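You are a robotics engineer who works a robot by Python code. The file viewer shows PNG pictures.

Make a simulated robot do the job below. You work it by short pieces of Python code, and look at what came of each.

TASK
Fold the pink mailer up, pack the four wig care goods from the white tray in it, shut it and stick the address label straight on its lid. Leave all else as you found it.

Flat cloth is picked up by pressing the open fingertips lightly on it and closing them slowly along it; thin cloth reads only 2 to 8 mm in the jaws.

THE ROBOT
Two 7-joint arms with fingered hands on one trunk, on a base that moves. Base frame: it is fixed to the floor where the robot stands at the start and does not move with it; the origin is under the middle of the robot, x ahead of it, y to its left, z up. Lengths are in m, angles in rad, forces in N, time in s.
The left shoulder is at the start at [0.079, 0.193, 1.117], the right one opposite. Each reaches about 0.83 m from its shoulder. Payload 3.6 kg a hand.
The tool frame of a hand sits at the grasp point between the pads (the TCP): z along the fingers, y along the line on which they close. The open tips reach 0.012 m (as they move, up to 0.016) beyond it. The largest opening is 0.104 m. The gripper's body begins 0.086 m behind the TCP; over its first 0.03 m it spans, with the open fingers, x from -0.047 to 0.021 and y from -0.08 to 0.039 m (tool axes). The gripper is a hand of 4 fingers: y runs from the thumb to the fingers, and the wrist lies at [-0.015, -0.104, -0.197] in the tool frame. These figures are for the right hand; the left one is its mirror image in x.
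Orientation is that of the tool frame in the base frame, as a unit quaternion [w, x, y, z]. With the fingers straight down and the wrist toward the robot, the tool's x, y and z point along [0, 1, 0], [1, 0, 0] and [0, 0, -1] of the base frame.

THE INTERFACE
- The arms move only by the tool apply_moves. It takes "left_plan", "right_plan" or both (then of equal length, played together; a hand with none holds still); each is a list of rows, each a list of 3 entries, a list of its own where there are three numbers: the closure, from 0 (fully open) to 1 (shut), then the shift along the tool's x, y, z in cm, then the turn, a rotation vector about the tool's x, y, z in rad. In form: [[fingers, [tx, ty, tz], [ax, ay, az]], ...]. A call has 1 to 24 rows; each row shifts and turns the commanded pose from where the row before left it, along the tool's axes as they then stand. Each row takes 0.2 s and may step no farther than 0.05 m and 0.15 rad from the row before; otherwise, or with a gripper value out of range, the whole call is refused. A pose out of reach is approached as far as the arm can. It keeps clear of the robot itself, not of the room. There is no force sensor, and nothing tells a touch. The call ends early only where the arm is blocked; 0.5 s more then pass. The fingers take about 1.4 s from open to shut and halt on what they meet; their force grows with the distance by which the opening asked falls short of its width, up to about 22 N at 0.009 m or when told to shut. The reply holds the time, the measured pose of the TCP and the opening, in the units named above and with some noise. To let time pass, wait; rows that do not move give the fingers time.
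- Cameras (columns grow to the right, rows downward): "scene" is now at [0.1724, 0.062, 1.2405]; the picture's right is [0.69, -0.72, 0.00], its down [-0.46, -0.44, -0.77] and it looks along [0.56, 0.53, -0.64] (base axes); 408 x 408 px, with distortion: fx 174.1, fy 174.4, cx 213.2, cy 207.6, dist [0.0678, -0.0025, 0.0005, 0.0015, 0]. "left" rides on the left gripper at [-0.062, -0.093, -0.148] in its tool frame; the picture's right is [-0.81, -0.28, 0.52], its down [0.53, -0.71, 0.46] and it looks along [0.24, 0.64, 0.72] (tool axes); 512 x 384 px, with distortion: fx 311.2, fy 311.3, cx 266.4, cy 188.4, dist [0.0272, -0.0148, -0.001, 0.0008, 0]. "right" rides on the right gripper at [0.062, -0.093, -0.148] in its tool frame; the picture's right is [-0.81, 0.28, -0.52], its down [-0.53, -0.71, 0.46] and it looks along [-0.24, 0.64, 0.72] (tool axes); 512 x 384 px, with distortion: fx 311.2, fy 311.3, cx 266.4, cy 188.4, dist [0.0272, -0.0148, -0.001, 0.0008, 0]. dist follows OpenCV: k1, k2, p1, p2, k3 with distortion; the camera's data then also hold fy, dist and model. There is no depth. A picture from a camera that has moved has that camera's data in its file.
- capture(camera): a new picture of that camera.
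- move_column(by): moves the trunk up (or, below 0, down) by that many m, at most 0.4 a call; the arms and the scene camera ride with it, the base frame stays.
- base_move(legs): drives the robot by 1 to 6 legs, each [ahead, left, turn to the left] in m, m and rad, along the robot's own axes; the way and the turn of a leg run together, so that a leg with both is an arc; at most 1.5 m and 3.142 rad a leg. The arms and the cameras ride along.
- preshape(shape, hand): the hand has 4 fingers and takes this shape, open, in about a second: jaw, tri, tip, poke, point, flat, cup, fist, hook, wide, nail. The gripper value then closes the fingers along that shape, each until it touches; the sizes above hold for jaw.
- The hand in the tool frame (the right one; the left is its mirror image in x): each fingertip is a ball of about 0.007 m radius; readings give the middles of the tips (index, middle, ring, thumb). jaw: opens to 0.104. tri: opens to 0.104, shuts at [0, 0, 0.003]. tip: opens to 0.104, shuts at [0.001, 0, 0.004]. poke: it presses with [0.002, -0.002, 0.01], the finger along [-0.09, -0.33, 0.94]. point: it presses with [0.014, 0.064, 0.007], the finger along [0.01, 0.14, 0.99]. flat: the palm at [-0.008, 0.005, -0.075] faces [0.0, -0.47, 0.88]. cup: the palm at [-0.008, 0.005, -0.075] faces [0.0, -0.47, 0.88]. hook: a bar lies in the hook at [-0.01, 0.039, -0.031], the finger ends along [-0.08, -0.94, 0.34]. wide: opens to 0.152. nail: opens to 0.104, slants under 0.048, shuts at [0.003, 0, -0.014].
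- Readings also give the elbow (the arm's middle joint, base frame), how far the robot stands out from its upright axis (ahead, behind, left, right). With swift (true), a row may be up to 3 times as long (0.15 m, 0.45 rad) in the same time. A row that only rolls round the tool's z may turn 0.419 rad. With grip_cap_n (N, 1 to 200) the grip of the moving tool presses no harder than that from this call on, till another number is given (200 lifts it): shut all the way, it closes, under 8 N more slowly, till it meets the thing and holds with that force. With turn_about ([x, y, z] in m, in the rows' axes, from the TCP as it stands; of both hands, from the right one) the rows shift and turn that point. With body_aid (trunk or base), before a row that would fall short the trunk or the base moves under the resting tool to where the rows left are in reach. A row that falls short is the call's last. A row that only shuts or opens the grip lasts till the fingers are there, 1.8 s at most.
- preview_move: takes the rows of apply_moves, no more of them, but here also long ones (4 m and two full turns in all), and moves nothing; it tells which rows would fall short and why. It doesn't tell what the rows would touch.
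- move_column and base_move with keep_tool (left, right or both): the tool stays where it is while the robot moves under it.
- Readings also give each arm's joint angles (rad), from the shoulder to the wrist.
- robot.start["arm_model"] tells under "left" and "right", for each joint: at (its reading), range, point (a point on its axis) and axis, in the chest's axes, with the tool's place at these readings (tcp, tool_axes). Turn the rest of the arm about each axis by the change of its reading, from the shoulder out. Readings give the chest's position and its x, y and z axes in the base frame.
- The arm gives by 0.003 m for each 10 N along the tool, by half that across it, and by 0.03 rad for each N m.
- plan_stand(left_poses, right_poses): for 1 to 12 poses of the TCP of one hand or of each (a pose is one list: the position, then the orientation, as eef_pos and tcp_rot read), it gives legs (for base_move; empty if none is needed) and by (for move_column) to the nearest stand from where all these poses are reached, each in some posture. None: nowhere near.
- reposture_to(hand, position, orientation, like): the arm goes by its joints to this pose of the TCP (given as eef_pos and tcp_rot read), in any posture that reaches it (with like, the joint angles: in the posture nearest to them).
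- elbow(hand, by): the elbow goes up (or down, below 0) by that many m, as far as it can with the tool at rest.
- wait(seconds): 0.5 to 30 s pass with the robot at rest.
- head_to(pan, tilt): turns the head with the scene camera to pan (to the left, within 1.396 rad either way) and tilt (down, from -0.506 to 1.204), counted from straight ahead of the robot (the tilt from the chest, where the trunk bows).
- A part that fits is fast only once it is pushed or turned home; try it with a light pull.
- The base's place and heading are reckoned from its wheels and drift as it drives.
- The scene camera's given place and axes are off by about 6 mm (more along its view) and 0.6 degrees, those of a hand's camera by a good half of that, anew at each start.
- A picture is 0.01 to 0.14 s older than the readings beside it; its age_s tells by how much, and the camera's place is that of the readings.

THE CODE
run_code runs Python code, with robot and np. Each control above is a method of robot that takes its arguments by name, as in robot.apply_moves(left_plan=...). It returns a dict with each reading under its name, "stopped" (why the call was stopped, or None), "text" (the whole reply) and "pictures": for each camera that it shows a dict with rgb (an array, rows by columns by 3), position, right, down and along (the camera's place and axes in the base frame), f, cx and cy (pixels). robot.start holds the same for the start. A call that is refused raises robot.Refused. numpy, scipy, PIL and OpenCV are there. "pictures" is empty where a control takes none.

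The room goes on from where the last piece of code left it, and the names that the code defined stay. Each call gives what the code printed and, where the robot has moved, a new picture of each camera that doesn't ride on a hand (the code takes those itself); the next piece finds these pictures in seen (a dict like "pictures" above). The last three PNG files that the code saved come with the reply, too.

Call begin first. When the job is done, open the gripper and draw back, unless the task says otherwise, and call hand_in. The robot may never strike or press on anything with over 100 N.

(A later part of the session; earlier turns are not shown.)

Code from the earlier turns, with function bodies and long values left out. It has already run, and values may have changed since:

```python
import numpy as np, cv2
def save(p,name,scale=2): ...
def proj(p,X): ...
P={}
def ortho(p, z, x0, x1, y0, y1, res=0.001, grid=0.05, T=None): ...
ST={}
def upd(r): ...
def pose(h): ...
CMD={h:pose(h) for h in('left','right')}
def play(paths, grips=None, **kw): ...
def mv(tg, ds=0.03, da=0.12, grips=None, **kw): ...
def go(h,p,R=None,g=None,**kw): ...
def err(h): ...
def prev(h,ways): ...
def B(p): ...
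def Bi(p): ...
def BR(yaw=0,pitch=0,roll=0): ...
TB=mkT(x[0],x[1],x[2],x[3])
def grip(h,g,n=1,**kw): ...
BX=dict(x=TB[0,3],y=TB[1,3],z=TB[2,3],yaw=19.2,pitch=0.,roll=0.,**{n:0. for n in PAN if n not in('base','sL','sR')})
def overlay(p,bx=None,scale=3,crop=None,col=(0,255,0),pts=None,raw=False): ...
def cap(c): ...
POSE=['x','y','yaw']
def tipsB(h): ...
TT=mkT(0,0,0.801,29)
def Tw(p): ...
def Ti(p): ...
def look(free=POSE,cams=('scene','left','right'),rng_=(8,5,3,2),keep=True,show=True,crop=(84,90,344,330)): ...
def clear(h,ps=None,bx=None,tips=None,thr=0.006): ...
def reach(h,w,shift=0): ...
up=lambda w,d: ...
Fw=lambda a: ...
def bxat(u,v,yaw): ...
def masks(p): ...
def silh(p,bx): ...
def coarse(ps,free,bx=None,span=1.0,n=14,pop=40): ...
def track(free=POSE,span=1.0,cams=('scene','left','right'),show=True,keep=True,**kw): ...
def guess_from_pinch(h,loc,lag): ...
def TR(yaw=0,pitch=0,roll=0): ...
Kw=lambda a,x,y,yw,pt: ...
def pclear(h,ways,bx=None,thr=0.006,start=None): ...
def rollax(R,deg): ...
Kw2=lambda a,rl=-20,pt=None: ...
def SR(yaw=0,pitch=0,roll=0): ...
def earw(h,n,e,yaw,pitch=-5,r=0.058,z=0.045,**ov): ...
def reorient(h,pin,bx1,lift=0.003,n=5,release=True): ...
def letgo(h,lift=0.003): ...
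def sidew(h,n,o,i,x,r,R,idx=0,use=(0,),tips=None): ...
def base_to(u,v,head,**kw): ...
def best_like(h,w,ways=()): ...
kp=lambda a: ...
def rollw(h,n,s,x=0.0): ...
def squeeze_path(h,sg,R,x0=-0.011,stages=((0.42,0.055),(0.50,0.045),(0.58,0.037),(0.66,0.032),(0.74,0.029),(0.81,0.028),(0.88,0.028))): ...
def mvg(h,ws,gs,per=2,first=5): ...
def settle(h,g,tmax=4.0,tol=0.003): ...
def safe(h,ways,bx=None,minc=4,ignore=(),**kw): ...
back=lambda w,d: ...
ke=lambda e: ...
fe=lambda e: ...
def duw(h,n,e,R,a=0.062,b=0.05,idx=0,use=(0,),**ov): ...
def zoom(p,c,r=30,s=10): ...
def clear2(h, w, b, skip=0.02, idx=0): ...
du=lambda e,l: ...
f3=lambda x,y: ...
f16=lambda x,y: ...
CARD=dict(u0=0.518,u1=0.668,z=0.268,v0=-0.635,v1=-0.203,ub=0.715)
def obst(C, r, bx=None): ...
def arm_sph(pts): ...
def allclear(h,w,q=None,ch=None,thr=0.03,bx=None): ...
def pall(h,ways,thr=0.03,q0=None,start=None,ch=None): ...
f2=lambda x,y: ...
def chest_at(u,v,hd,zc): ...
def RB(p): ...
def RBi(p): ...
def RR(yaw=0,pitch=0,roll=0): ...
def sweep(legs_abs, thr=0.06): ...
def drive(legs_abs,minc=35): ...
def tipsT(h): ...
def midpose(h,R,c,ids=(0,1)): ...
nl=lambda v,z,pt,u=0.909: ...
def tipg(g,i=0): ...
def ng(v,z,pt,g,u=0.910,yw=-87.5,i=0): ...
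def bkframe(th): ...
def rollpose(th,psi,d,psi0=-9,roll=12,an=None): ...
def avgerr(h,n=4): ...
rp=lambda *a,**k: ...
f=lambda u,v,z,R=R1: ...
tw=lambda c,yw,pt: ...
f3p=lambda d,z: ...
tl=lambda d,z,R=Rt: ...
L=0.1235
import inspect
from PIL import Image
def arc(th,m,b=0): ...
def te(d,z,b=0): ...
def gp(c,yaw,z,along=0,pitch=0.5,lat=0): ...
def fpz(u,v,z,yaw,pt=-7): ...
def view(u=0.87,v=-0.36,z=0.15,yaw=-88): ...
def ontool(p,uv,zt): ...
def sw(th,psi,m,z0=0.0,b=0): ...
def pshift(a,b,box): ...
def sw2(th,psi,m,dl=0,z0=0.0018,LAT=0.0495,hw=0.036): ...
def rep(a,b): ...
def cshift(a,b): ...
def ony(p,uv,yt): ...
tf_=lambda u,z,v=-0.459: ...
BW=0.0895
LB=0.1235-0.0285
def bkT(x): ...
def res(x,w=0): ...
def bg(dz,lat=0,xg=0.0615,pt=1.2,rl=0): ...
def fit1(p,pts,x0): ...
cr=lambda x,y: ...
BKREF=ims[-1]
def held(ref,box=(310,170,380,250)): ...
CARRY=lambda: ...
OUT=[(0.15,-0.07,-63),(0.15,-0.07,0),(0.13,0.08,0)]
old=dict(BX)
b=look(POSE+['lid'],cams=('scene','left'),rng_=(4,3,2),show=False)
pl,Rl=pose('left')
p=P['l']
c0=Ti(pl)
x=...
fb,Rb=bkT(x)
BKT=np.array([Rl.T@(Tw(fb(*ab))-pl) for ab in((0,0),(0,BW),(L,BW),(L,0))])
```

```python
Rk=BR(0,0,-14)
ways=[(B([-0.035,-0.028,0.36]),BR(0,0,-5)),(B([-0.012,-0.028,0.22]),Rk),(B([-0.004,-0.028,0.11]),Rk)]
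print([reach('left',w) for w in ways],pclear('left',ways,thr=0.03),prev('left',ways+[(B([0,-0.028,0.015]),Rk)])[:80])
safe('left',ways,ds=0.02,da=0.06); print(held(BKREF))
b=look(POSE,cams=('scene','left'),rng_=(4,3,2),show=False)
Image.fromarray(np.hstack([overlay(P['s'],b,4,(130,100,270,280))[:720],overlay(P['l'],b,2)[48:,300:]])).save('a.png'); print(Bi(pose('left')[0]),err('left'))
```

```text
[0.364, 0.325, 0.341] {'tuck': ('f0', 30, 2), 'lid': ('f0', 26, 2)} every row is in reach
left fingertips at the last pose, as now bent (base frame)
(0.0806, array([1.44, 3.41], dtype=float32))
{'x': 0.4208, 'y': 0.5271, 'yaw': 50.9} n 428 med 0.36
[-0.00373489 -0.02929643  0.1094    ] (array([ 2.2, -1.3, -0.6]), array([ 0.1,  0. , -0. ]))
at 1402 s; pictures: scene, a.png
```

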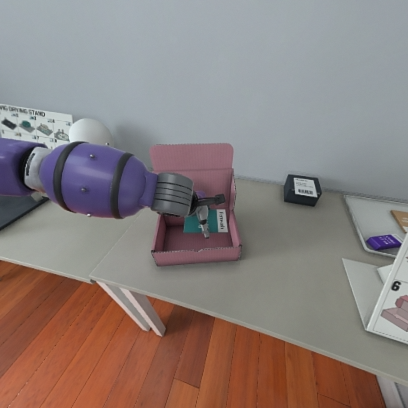

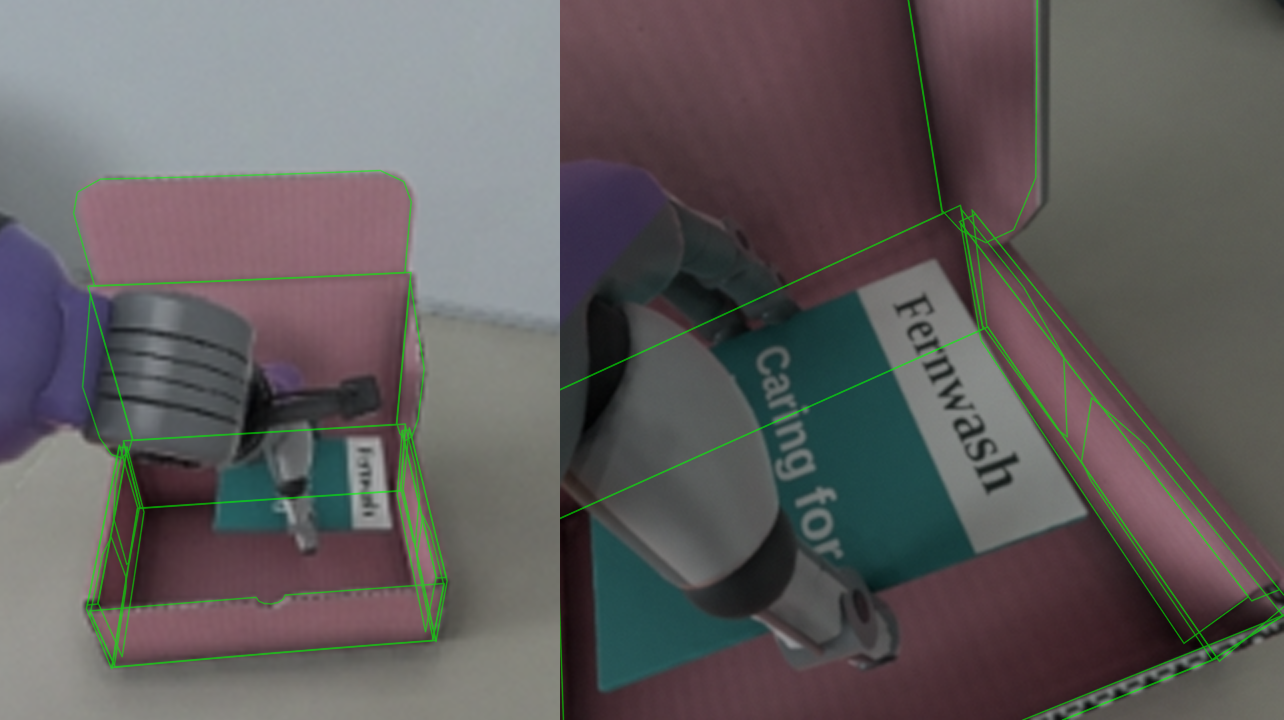

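```python
Rk=BR(0,0,-14)
mv({'left':[(B([0.001,-0.028,0.05]),Rk)]},ds=0.015); mv({'left':[(B([0.001,-0.028,0.0175]),Rk)]},ds=0.006); print(err('left'),tipsB('left'))
play({'left':[CMD['left']]*4},{'left':[0.2,0.13,0.06,0.0]}); upd(robot.wait(seconds=0.8)); print(ST['left_width'],tipsB('left'))
ims=[cap('left')]
mv({'left':[(B([0.001,-0.028,0.04]),Rk)]},ds=0.006); ims.append(cap('left'))
safe('left',[(B([-0.003,-0.02,0.12]),BR(0,0,-8)),(B([-0.03,0.0,0.20]),BR(0,0,0))],ds=0.02); upd(robot.wait(seconds=0.5)); ims.append(cap('left'))
Image.fromarray(np.hstack([cv2.resize(p['rgb'][60:384,150:500],None,fx=1.8,fy=1.8,interpolation=cv2.INTER_CUBIC) for p in ims])).save('a.png')
```

```text
(array([ 0.8, -1.4,  0.3]), array([ 0.2,  0. , -0.1])) [[ 0.0486 -0.0401  0.0165]
 [ 0.0455 -0.0218  0.0115]
 [-0.0048  0.0107  0.076 ]
 [-0.0502 -0.0295  0.0144]]
0.0974 [[ 0.0596 -0.0405  0.0173]
 [ 0.06   -0.0214  0.0118]
 [-0.0068  0.0079  0.0663]
 [-0.059  -0.03    0.017 ]]
at 1417 s; pictures: scene, a.png
```

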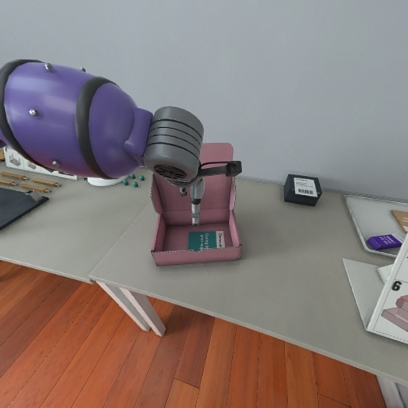

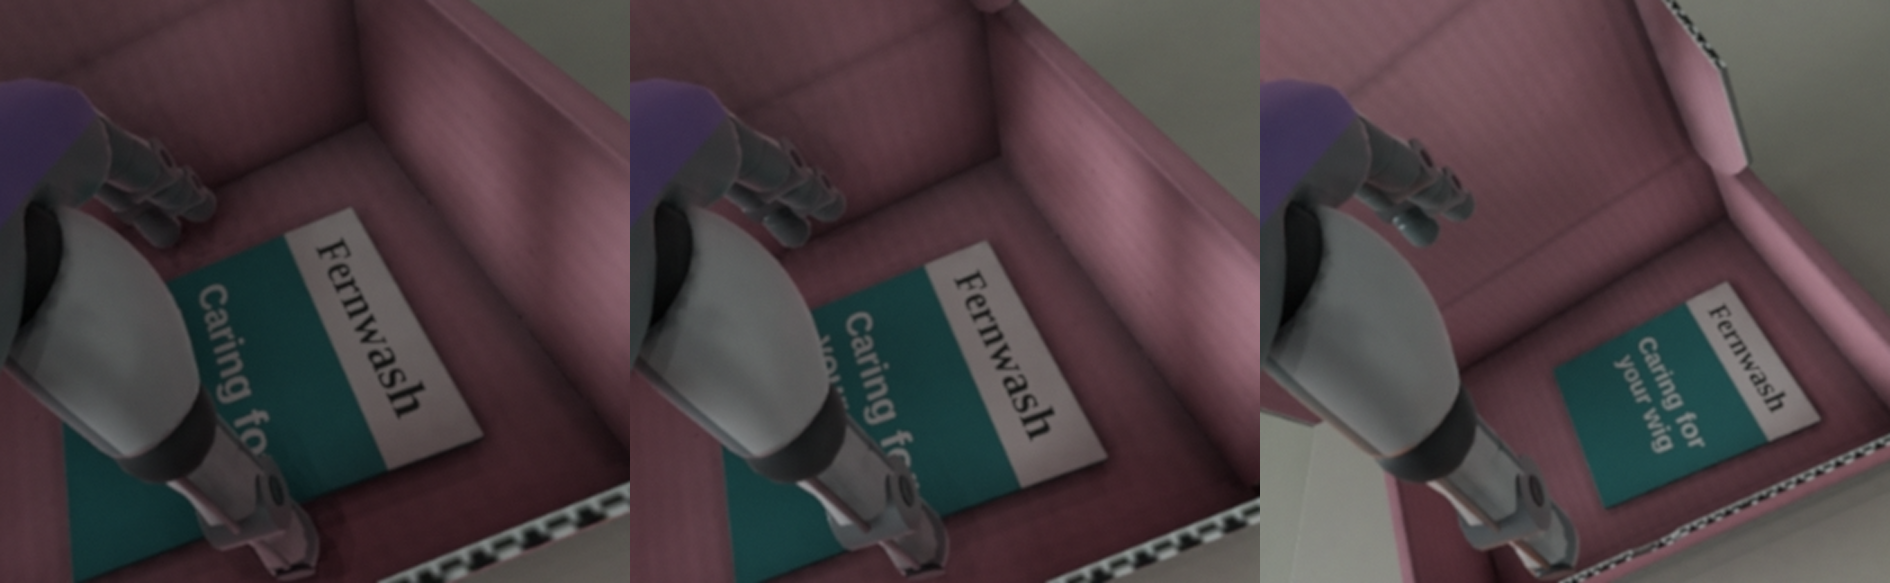

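```python
Image.fromarray(ortho(ims[-1],0.005,-0.10,0.10,-0.14,0.14,0.0004,0.02,T=TB)).save('b.png')
def to_tray(dv=(0,0,0)):
    ways=[(B([-0.05,0.0,0.36]),BR(-8,0,0)),CARRY()]
    safe('left',ways)
    drive([(0.15,-0.07,ST['robot x, y, heading'][2]*180/np.pi-29),(0.15,-0.07,-62)])
    drive([(0.25+dv[0],-0.07+dv[1],-63+dv[2])])
    upd(robot.head_to(pan=0.45,tilt=0.55)); P['s']=cap('scene')
to_tray()
def drawcard(p,s=3):
    im=cv2.resize(p['rgb'],None,fx=s,fy=s,interpolation=cv2.INTER_CUBIC); c=CARD
    for poly in([[c['u0'],c['v1'],0],[c['u1'],c['v1'],c['z']],[c['u1'],c['v0'],c['z']],[c['u0'],c['v0'],0]],[[0.93,-0.025,0.06],[1.045,-0.025,0.06],[1.045,-0.155,0.06],[0.93,-0.155,0.06]],[[0.755,-0.287,0.012],[1.043,-0.287,0.012],[1.043,-0.555,0.012],[0.755,-0.555,0.012]]):
        Q=np.array(poly); Q=np.vstack([np.linspace(Q[i],Q[(i+1)%4],12) for i in range(4)])
        pts=((proj(p,np.array([Tw(q) for q in Q]))+0.5)*s).round().astype(np.int32); cv2.polylines(im,[pts],True,(255,255,0),1)
    return im
Image.fromarray(drawcard(P['s'])[200:]).save('a.png')
```

```text
{} None [] [ 0.148 -0.066  0.   ] -63.2
{} None [] [ 0.25  -0.073  0.   ] -63.0
at 1429 s; pictures: scene, b.png, a.png
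```

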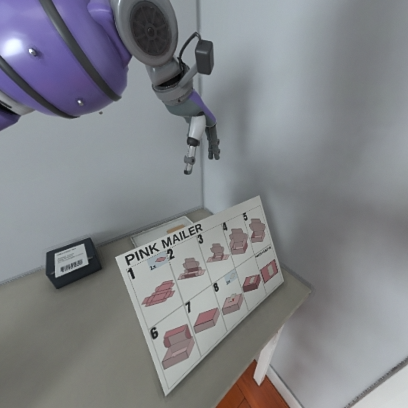

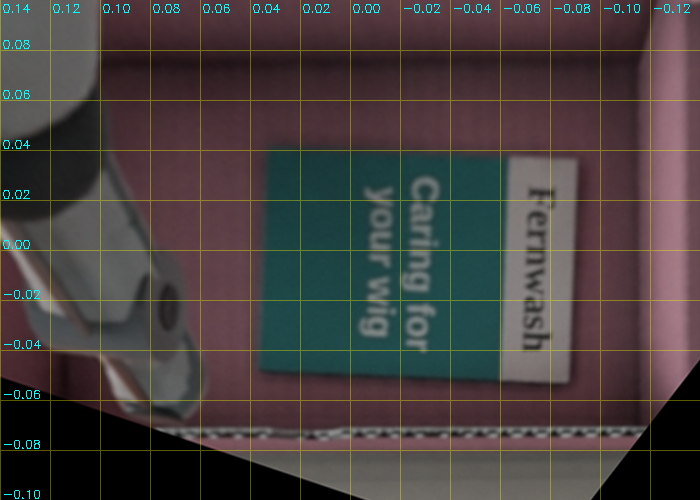

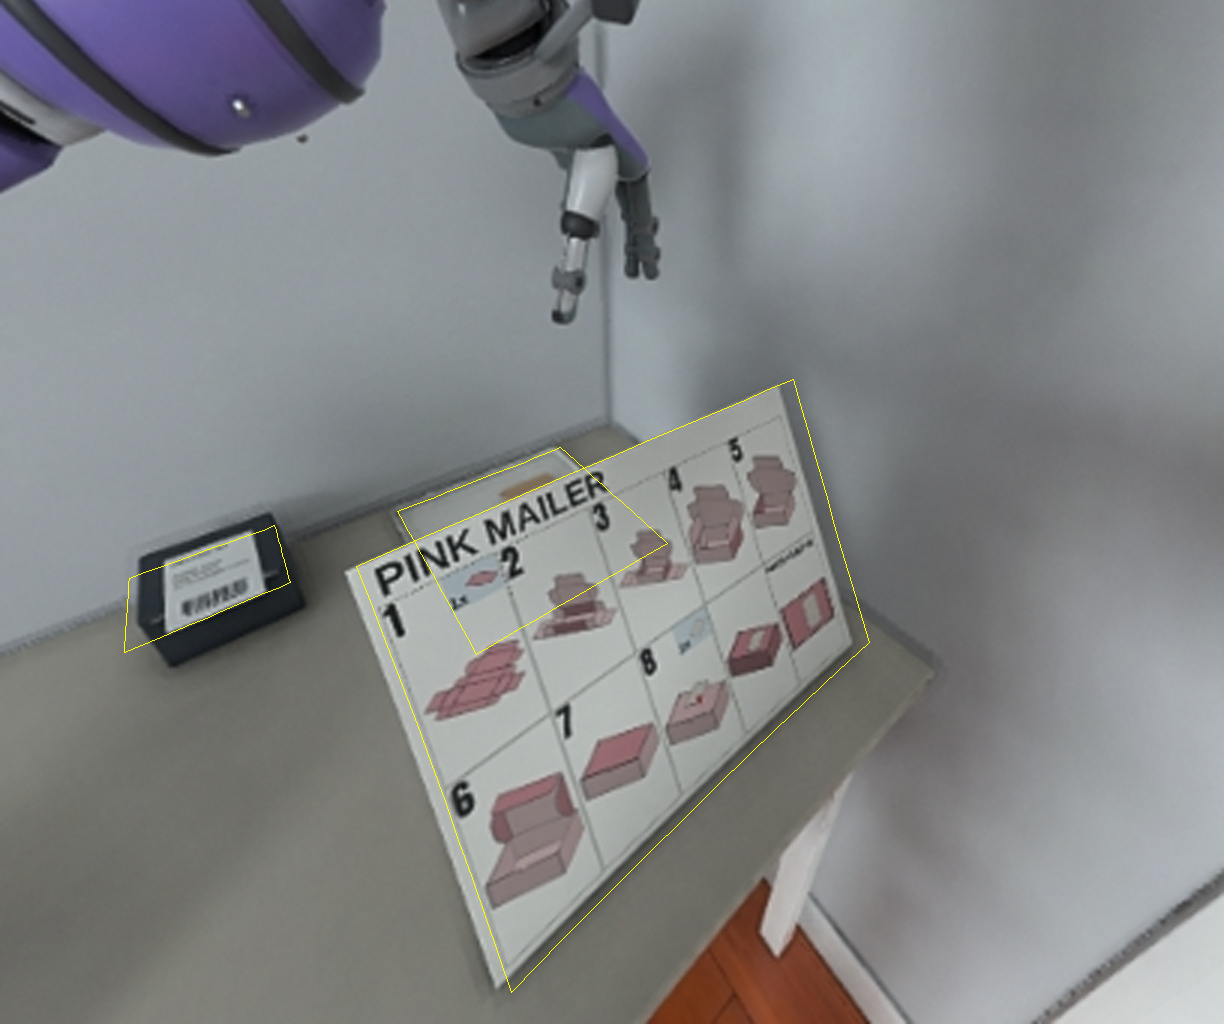

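```python
CARD.update(u0=0.517,u1=0.668,v0=-0.635,v1=-0.203)
drive([(0.275,-0.065,-63)])
grip('left',0.0,n=1)
ways=[(Tw([0.84,-0.36,0.33]),TR(-70,0)),(Tw([0.88,-0.35,0.17]),TR(-85,0))]
print(pall('left',ways,0.06)); safe('left',ways,ignore=('card',)); upd(robot.wait(seconds=0.5))
P['l']=cap('left'); Image.fromarray(ortho(P['l'],0.018,0.72,1.04,-0.58,-0.26,0.00035,0.02,T=TT)).save('a.png')
```

```text
{} None [] [ 0.275 -0.064  0.   ] -63.0
({}, 0.41, array([ 2.15,  1.39, -1.75,  1.6 ,  1.73, -0.86, -0.23]))
at 1437 s; pictures: scene, a.png
```

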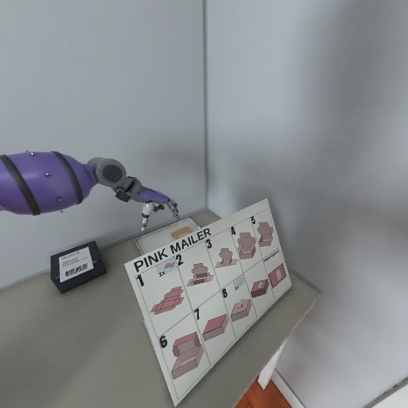

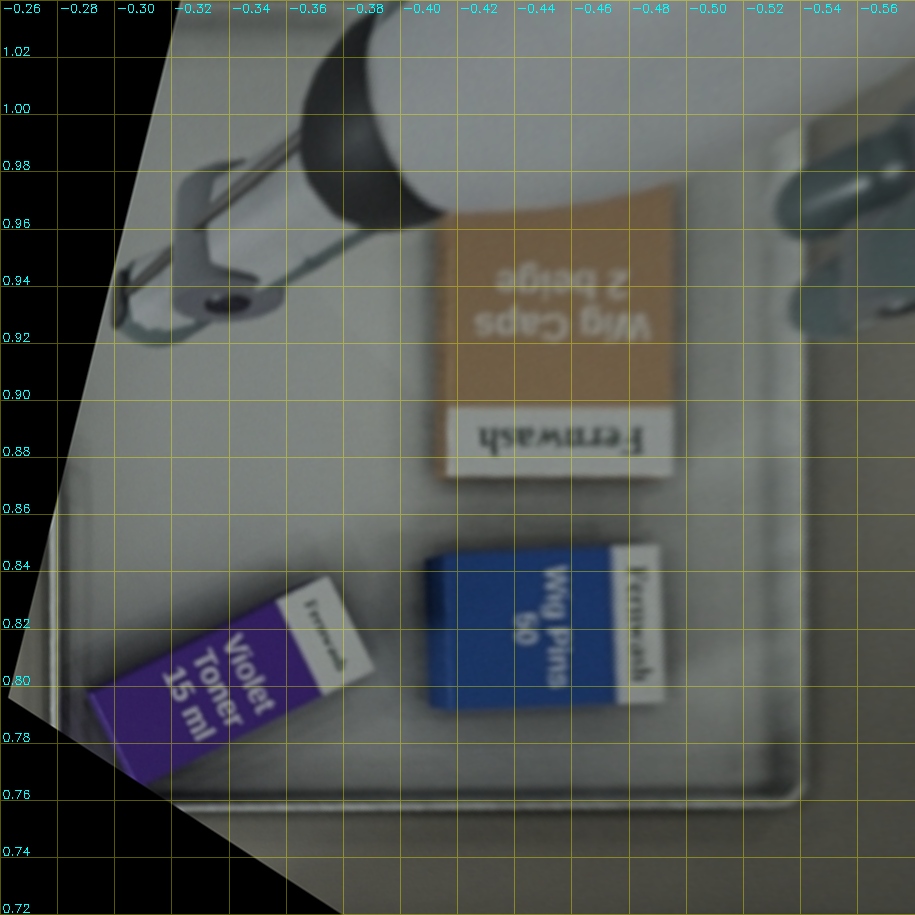

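```python
C=(0.927,-0.458)
grip('left',0.08,n=1)
ways=[gp(C,0.3,0.06),gp(C,0.3,0.0135)]
print(pall('left',ways,0.04)); print(prev('left',ways)[:40])
mv({'left':ways[:1]}); mv({'left':ways[1:]},ds=0.008); print(tipsT('left')[[0,1,3]],err('left')[0])
grip('left',1.0,n=1,grip_cap_n=12); upd(robot.wait(seconds=0.6)); print(ST['left_width'],tipsT('left')[[0,1,3]]); ims=[cap('left')]
go('left',*up(CMD['left'],0.015),ds=0.005); ims.append(cap('left'))
go('left',*up(CMD['left'],0.03),ds=0.01); upd(robot.wait(seconds=1)); ims.append(cap('left')); print(ST['left_width'])
Image.fromarray(np.hstack([cv2.resize(p['rgb'][120:384,170:430],None,fx=2.4,fy=2.4,interpolation=cv2.INTER_CUBIC) for p in ims])).save('a.png'); REF=ims[-1]
```

```text
({'table': ('f1', 3, 1), 'card': ('upper', 30, 1)}, 0.54, array([ 1.67,  0.75, -1.51,  0.58,  2.14, -0.78, -0.96]))
every row is in reach
left fingertips at
[[ 0.9158 -0.5144  0.0122]
 [ 0.9343 -0.5147  0.012 ]
 [ 0.9244 -0.4034  0.0129]] [-2.2 -0.6  1.6]
0.0741 [[ 0.9152 -0.5047  0.0123]
 [ 0.934  -0.5051  0.0122]
 [ 0.9247 -0.4153  0.0116]]
0.0742
at 1447 s; pictures: scene, a.png
```

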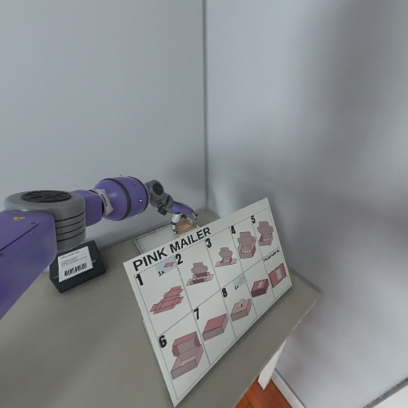

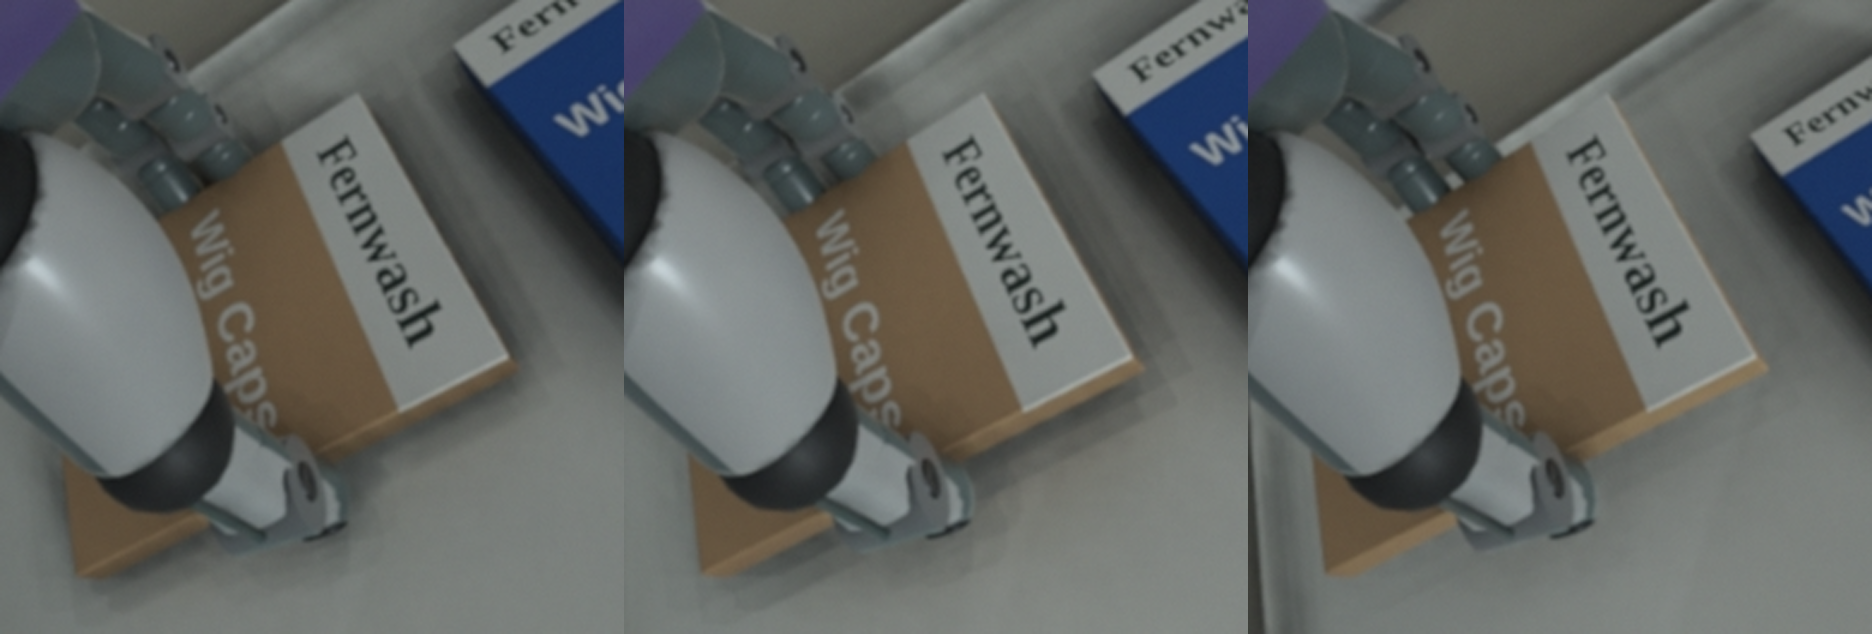

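```python
def to_box(ref,box=(300,180,370,260)):
    p0,R0=CMD['left']; t=Ti(p0)
    ways=[(Tw([t[0]-0.005,t[1]+0.02,0.14]),R0),(Tw([0.87,-0.38,0.33]),TR(-68,0)),CARRY()]
    print(pall('left',ways,0.05)); safe('left',ways,ignore=('card',),ds=0.025,da=0.08); print(held(ref,box))
    drive(OUT); upd(robot.head_to(pan=0.25,tilt=0.75)); print(held(ref,box))
    track(POSE,1.0,cams=('scene','left'),show=False); b=look(POSE+['lid'],cams=('scene','left'),rng_=(4,3,2),show=False)
    Image.fromarray(np.hstack([overlay(P['s'],b,4,(130,130,270,280))[:600],overlay(P['l'],b,2)[168:,300:]])).save('a.png')
to_box(REF)
```

```text
({}, 0.28, array([ 2.69,  1.02, -1.7 ,  1.83,  1.54, -1.45,  0.81]))
(0.0742, array([-0.31, -0.12], dtype=float32))
{} None [] [0.127 0.082 0.   ] 1.0
(0.0733, array([-0.8 , -0.55], dtype=float32))
{'x': 0.4164, 'y': 0.5284, 'yaw': 50.7} n 665 med 0.3
{'x': 0.4164, 'y': 0.5285, 'yaw': 50.7, 'lid': 6.3} n 670 med 0.28
at 1460 s; pictures: scene, a.png
```

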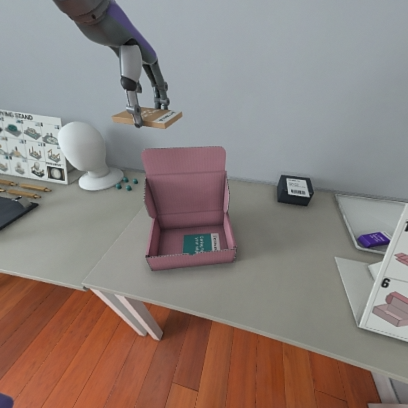

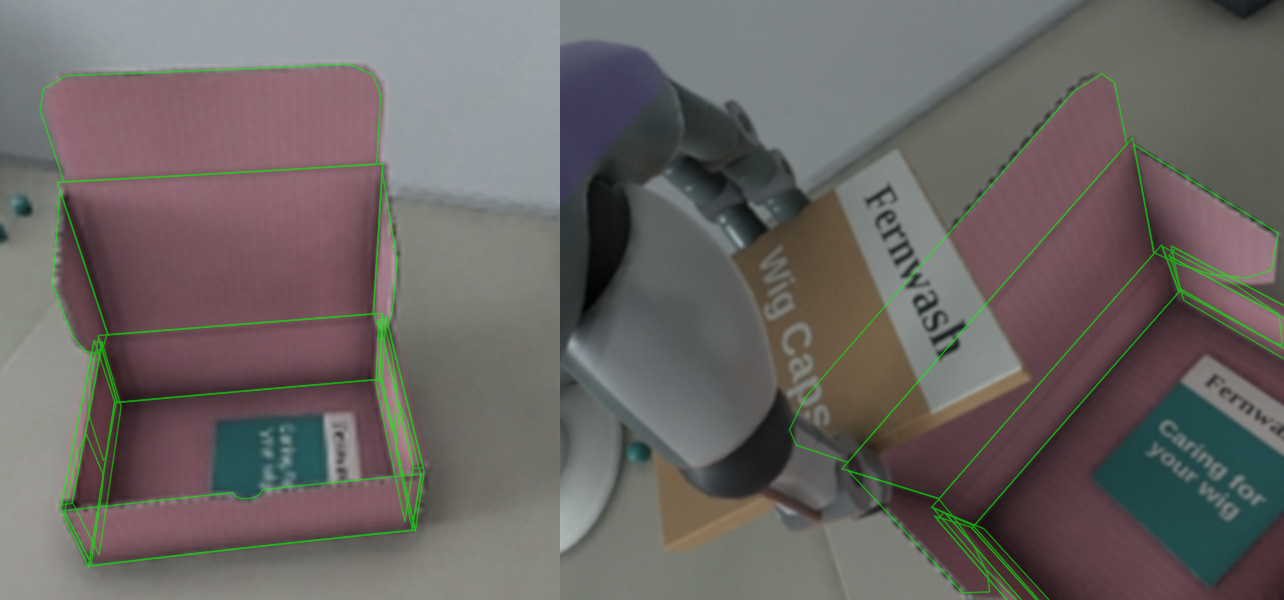

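```python
def put(x,y,z,R,gopen=0.08):
    ways=[(B([-0.035,y*0.7,0.36]),R),(B([x-0.010,y*0.9,0.22]),R),(B([x,y,0.11]),R),(B([x,y,z+0.015]),R)]
    print(pclear('left',ways,thr=0.022)); safe('left',ways,ds=0.02,da=0.08,ignore=('base','table'))
    mv({'left':[(B([x,y,z]),R)]},ds=0.004); print(err('left')[0],tipsB('left')[[0,1,3]].tolist()); ims=[cap('left')]
    grip('left',gopen,n=2); upd(robot.wait(seconds=0.6)); print(ST['left_width'])
    mv({'left':[(B([x,y,z+0.03]),R)]},ds=0.008); ims.append(cap('left'))
    safe('left',[(B([x-0.003,y,0.12]),R),(B([-0.03,0.01,0.20]),BR(0,0,0))],ds=0.02); upd(robot.wait(seconds=0.5)); ims.append(cap('left'))
    Image.fromarray(np.hstack([cv2.resize(p['rgb'][60:384,150:500],None,fx=1.8,fy=1.8,interpolation=cv2.INTER_CUBIC) for p in ims])).save('a.png')
    Image.fromarray(ortho(ims[-1],0.016,-0.10,0.10,-0.14,0.14,0.0004,0.02,T=TB)).save('b.png')
put(-0.002,-0.032,0.0175,BR(-1,0.5,-1))
```

```text
{'base': ('th', 22, 3), 'F': ('th', 21, 3)}
[0.8 0.4 0. ] [[0.0439, -0.043, 0.0146], [0.0439, -0.0243, 0.0143], [-0.0452, -0.0315, 0.0135]]
0.0956
at 1472 s; pictures: scene, a.png, b.png
```

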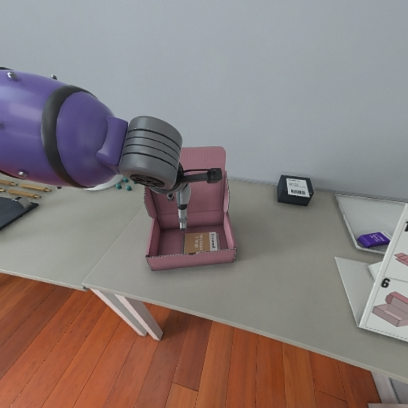

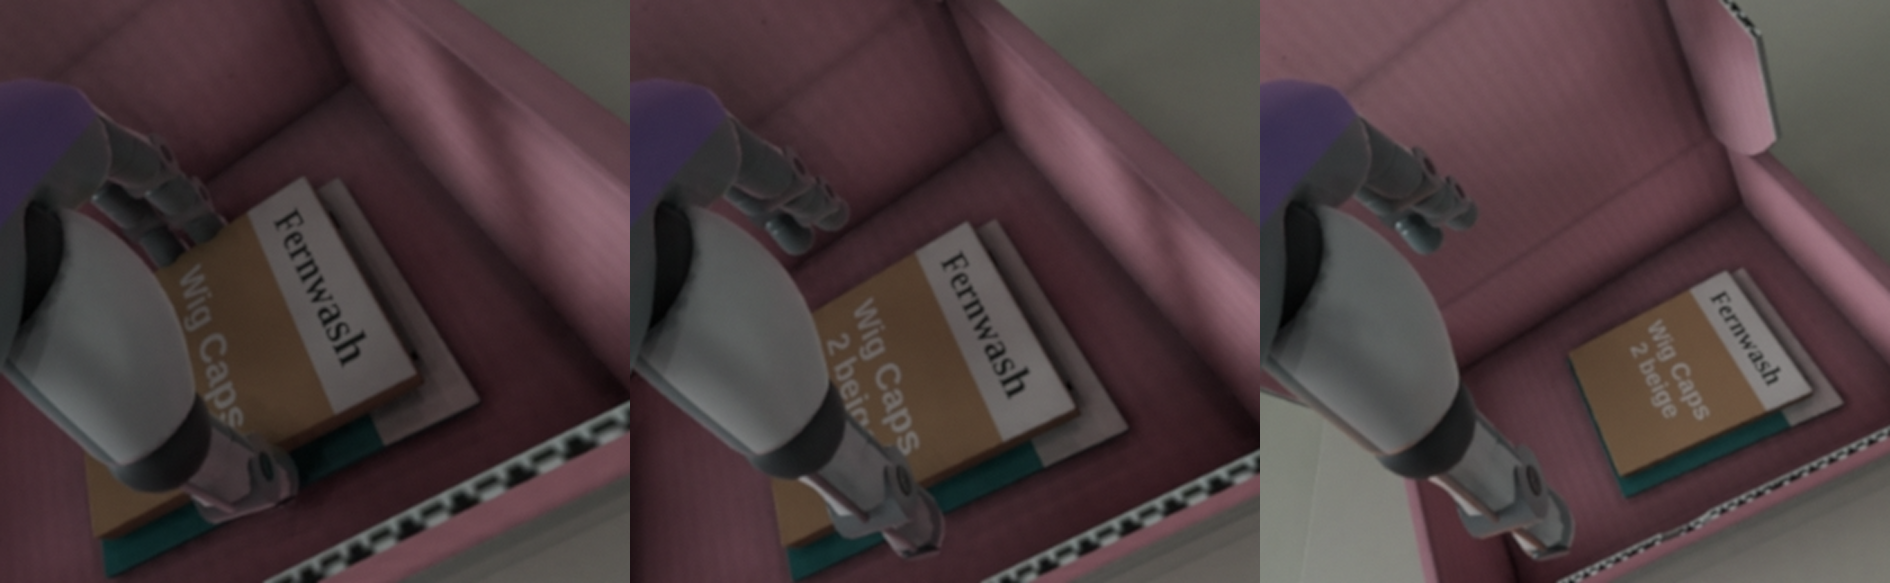

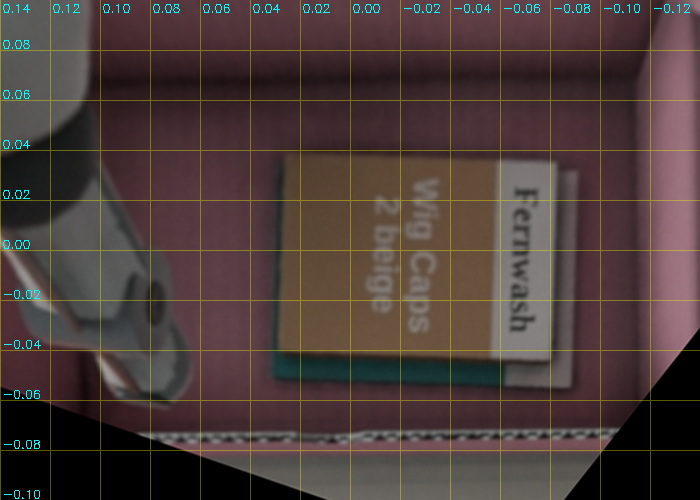

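```python
to_tray((0,0.008,0))
Image.fromarray(drawcard(P['s'])[500:1200,250:1000]).save('b.png')
drive([(0.272,-0.060,-63)])
grip('left',0.0,n=1)
ways=[(Tw([0.82,-0.35,0.33]),TR(-70,0)),(Tw([0.84,-0.34,0.15]),TR(-82,0))]
print(pall('left',ways,0.06)); safe('left',ways,ignore=('card',)); upd(robot.wait(seconds=0.5))
P['l']=cap('left'); Image.fromarray(np.hstack([ortho(P['l'],z,0.72,0.92,-0.56,-0.26,0.00035,0.02,T=TT) for z in(0.02,0.029)])).save('a.png')
```

```text
{} None [] [ 0.149 -0.075  0.   ] -63.7
{} None [] [ 0.252 -0.059  0.   ] -63.0
{} None [] [ 0.274 -0.062  0.   ] -63.1
({}, 0.35, array([ 2.21,  1.45, -1.87,  1.8 ,  1.55, -0.79,  0.02]))
at 1488 s; pictures: scene, b.png, a.png
```

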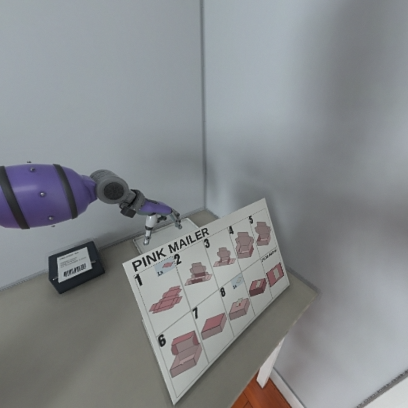

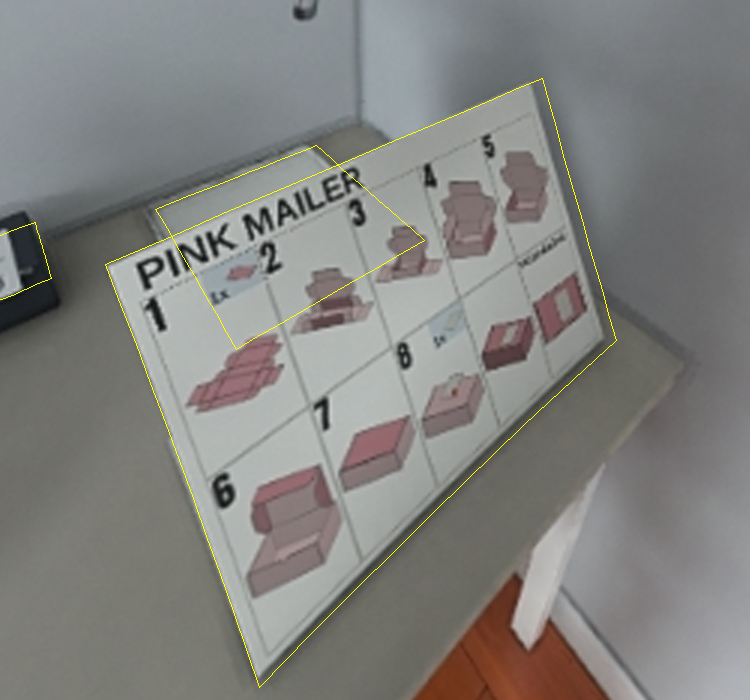

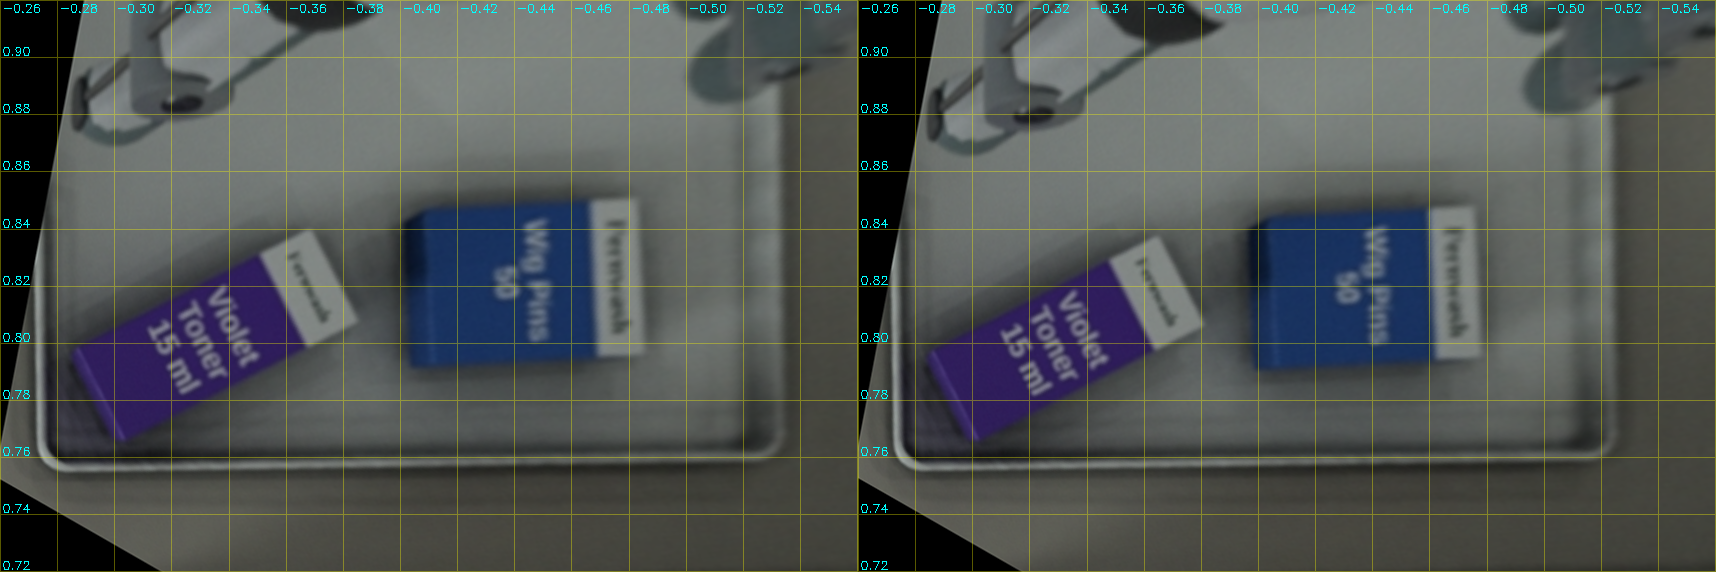

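```python
CARD.update(u0=0.517,u1=0.668,v0=-0.63,v1=-0.198)
C=(0.821,-0.447)
grip('left',0.16,n=2)
ways=[gp(C,2.3,0.06),gp(C,2.3,0.015)]
print(pall('left',ways,0.04)); print(prev('left',ways)[:40])
mv({'left':ways[:1]}); mv({'left':ways[1:]},ds=0.008); print(tipsT('left')[[0,1,3]],err('left')[0]); ims=[cap('left')]
grip('left',1.0,n=1,grip_cap_n=14); upd(robot.wait(seconds=0.6)); print(ST['left_width'],tipsT('left')[[0,1,3]]); ims.append(cap('left')); ZP=Ti(pose('left')[0])[2]-0.004
go('left',*up(CMD['left'],0.04),ds=0.008); upd(robot.wait(seconds=0.6)); ims.append(cap('left')); print(ST['left_width'],ZP)
Image.fromarray(np.hstack([cv2.resize(p['rgb'][120:384,170:430],None,fx=2.4,fy=2.4,interpolation=cv2.INTER_CUBIC) for p in ims])).save('b.png'); REF=ims[-1]
assert 0.06<ST['left_width']<0.08
to_box(REF,(255,200,300,280))
```

```text
({'table': ('f1', 5, 1), 'prop': ('cam', 36, 1)}, 0.75, array([ 1.8 ,  1.  , -1.82,  1.35,  1.62, -0.46, -0.12]))
every row is in reach
left fingertips at
[[ 0.8152 -0.5024  0.0128]
 [ 0.8332 -0.5022  0.0126]
 [ 0.8207 -0.3994  0.0129]] [ 2.5 -1.5  0.8]
0.0701 [[ 0.8157 -0.4913  0.0127]
 [ 0.8331 -0.4907  0.0126]
 [ 0.8196 -0.4066  0.0129]]
0.0701 0.012100000000000003
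({'card': ('cam', 50, 0)}, 0.39, array([ 2.58,  1.02, -1.54,  1.82,  1.5 , -1.52,  0.8 ]))
(0.0701, array([ 0.04, -0.16], dtype=float32))
{} None [] [0.122 0.085 0.   ] 2.0
(0.0687, array([-1.05, -0.01], dtype=float32))
{'x': 0.4144, 'y': 0.5309, 'yaw': 51.1} n 691 med 0.45
{'x': 0.4141, 'y': 0.5305, 'yaw': 51.1, 'lid': 6.1} n 684 med 0.41
at 1508 s; pictures: scene, b.png, a.png
```

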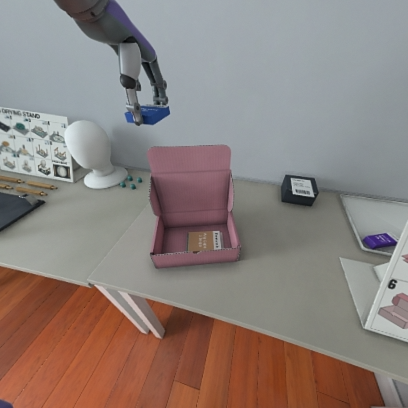

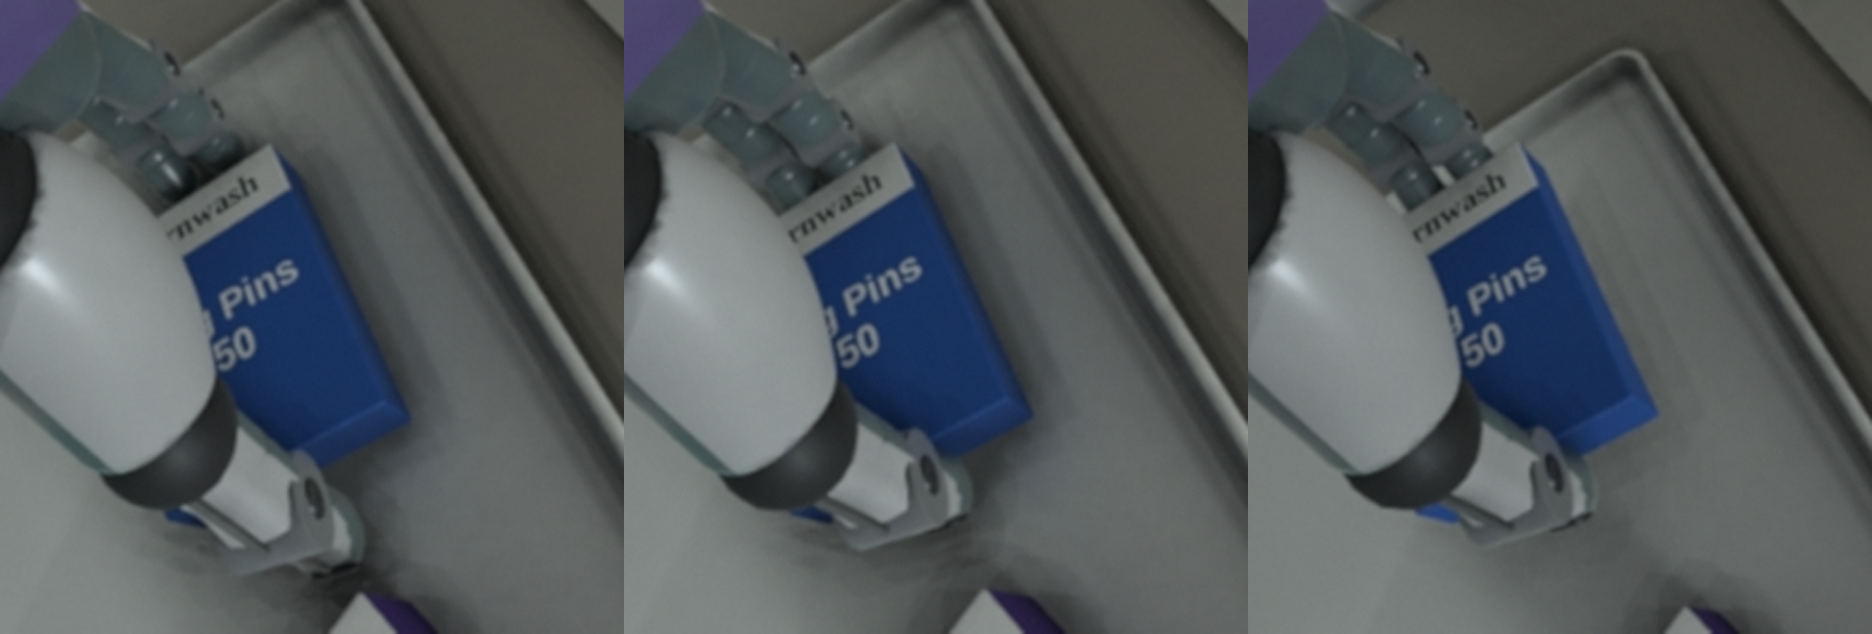

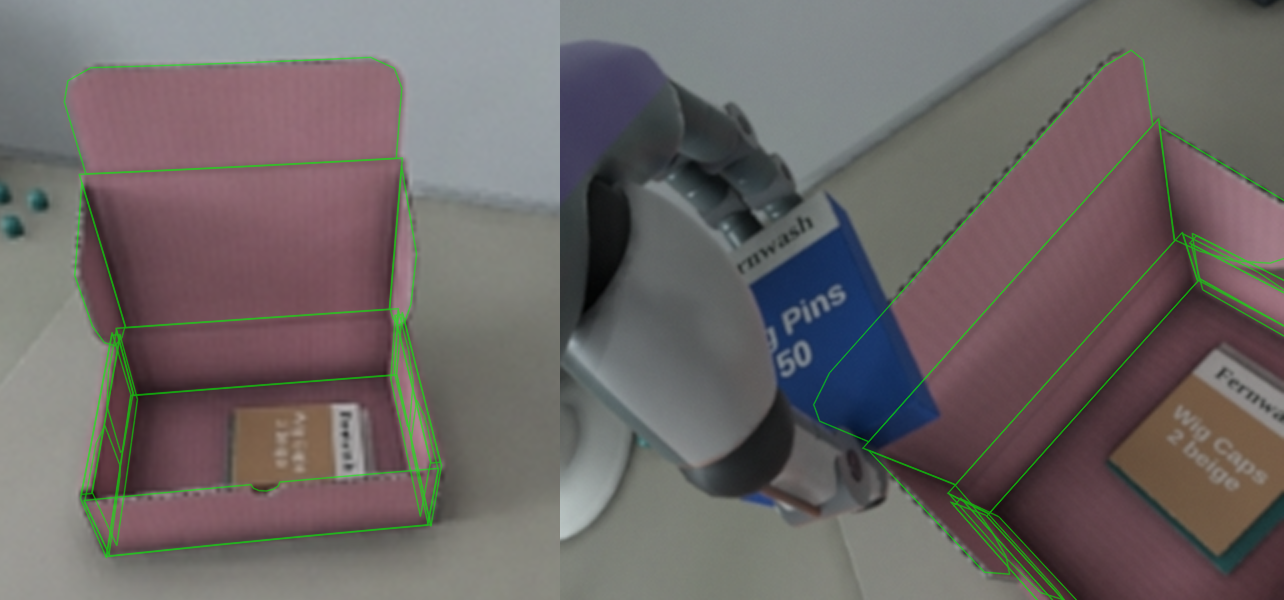

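```python
put(-0.002,-0.032,0.0305,BR(-1,0.5,-1),gopen=0.1)
```

```text
{}
[ 1.5 -0.7  0.2] [[0.0401, -0.042, 0.0275], [0.0409, -0.0251, 0.027], [-0.0434, -0.0333, 0.0275]]
0.0948
at 1521 s; pictures: scene, a.png, b.png
```

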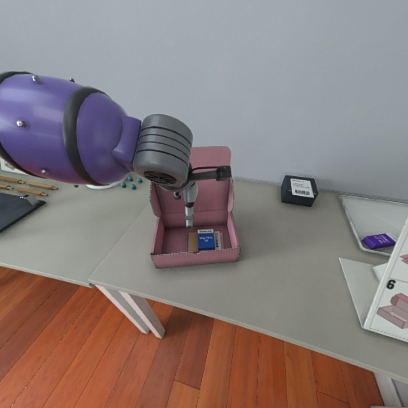

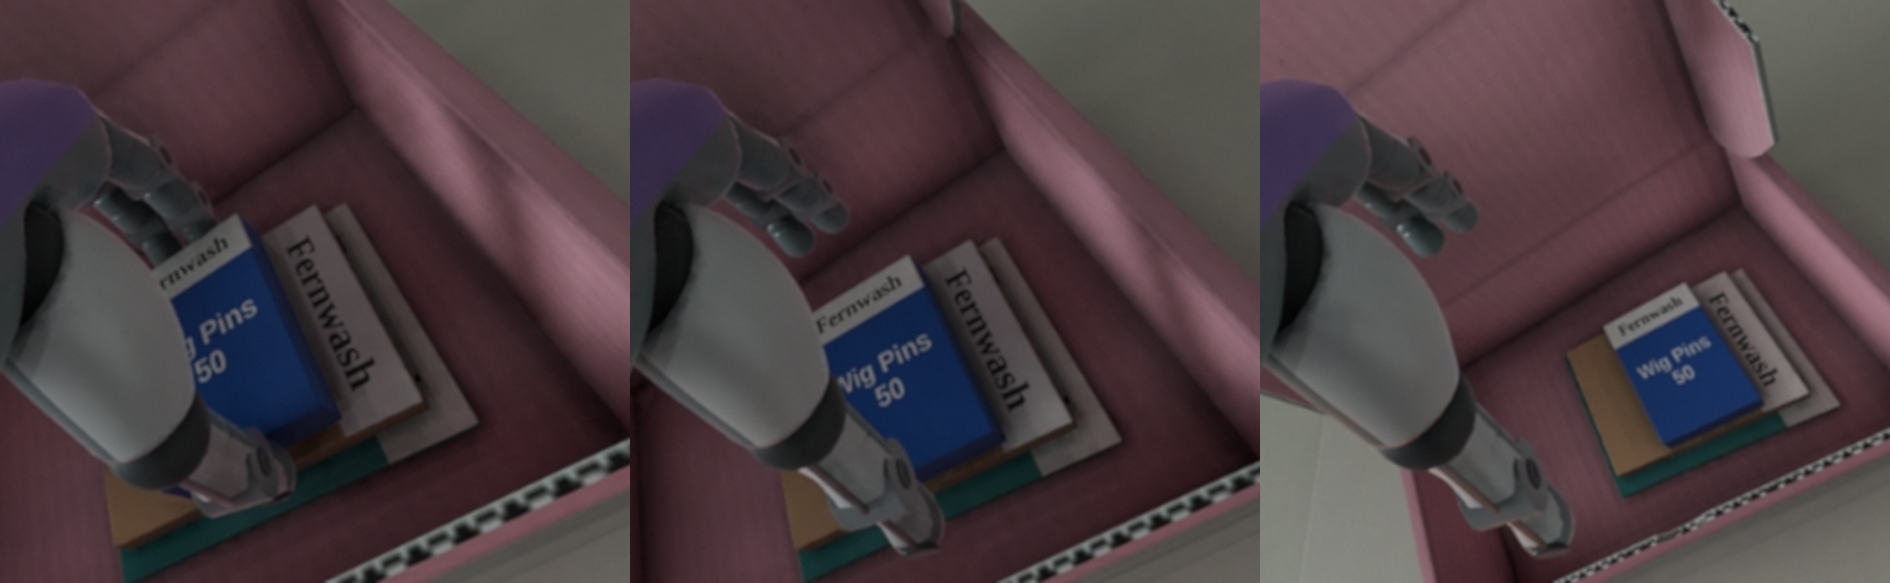

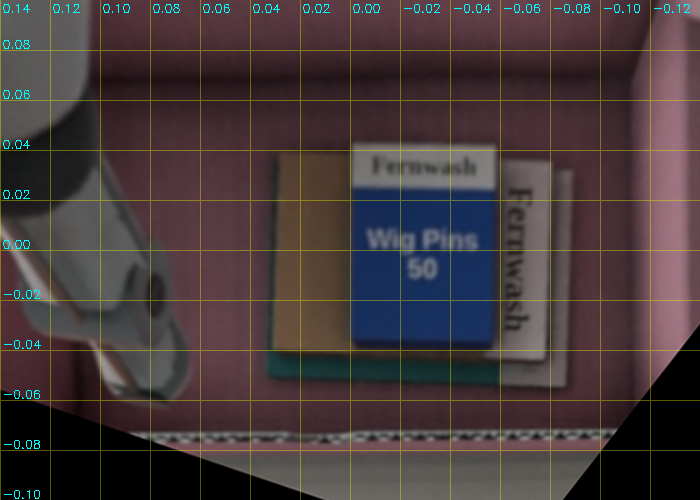

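```python
to_tray((0,0.012,0))
Image.fromarray(drawcard(P['s'])[500:1200,250:1000]).save('b.png')
drive([(0.268,-0.055,-63)])
grip('left',0.0,n=1)
ways=[(Tw([0.82,-0.33,0.33]),TR(-68,0)),(Tw([0.83,-0.31,0.14]),TR(-70,0))]
print(pall('left',ways,0.06)); safe('left',ways,ignore=('card',)); upd(robot.wait(seconds=0.5))
P['l']=cap('left'); Image.fromarray(np.hstack([ortho(P['l'],z,0.72,0.90,-0.42,-0.24,0.00025,0.01,T=TT) for z in(0.012,0.029)])).save('a.png')
```

```text
{} None [] [ 0.151 -0.074  0.   ] -63.7
{} None [] [ 0.252 -0.056  0.   ] -63.0
{} None [] [ 0.264 -0.053  0.   ] -62.6
({'card': ('cam', 42, 1)}, 0.44, array([ 2.11,  1.52, -1.81,  1.94,  1.27, -0.81,  0.41]))
at 1538 s; pictures: scene, b.png, a.png
```

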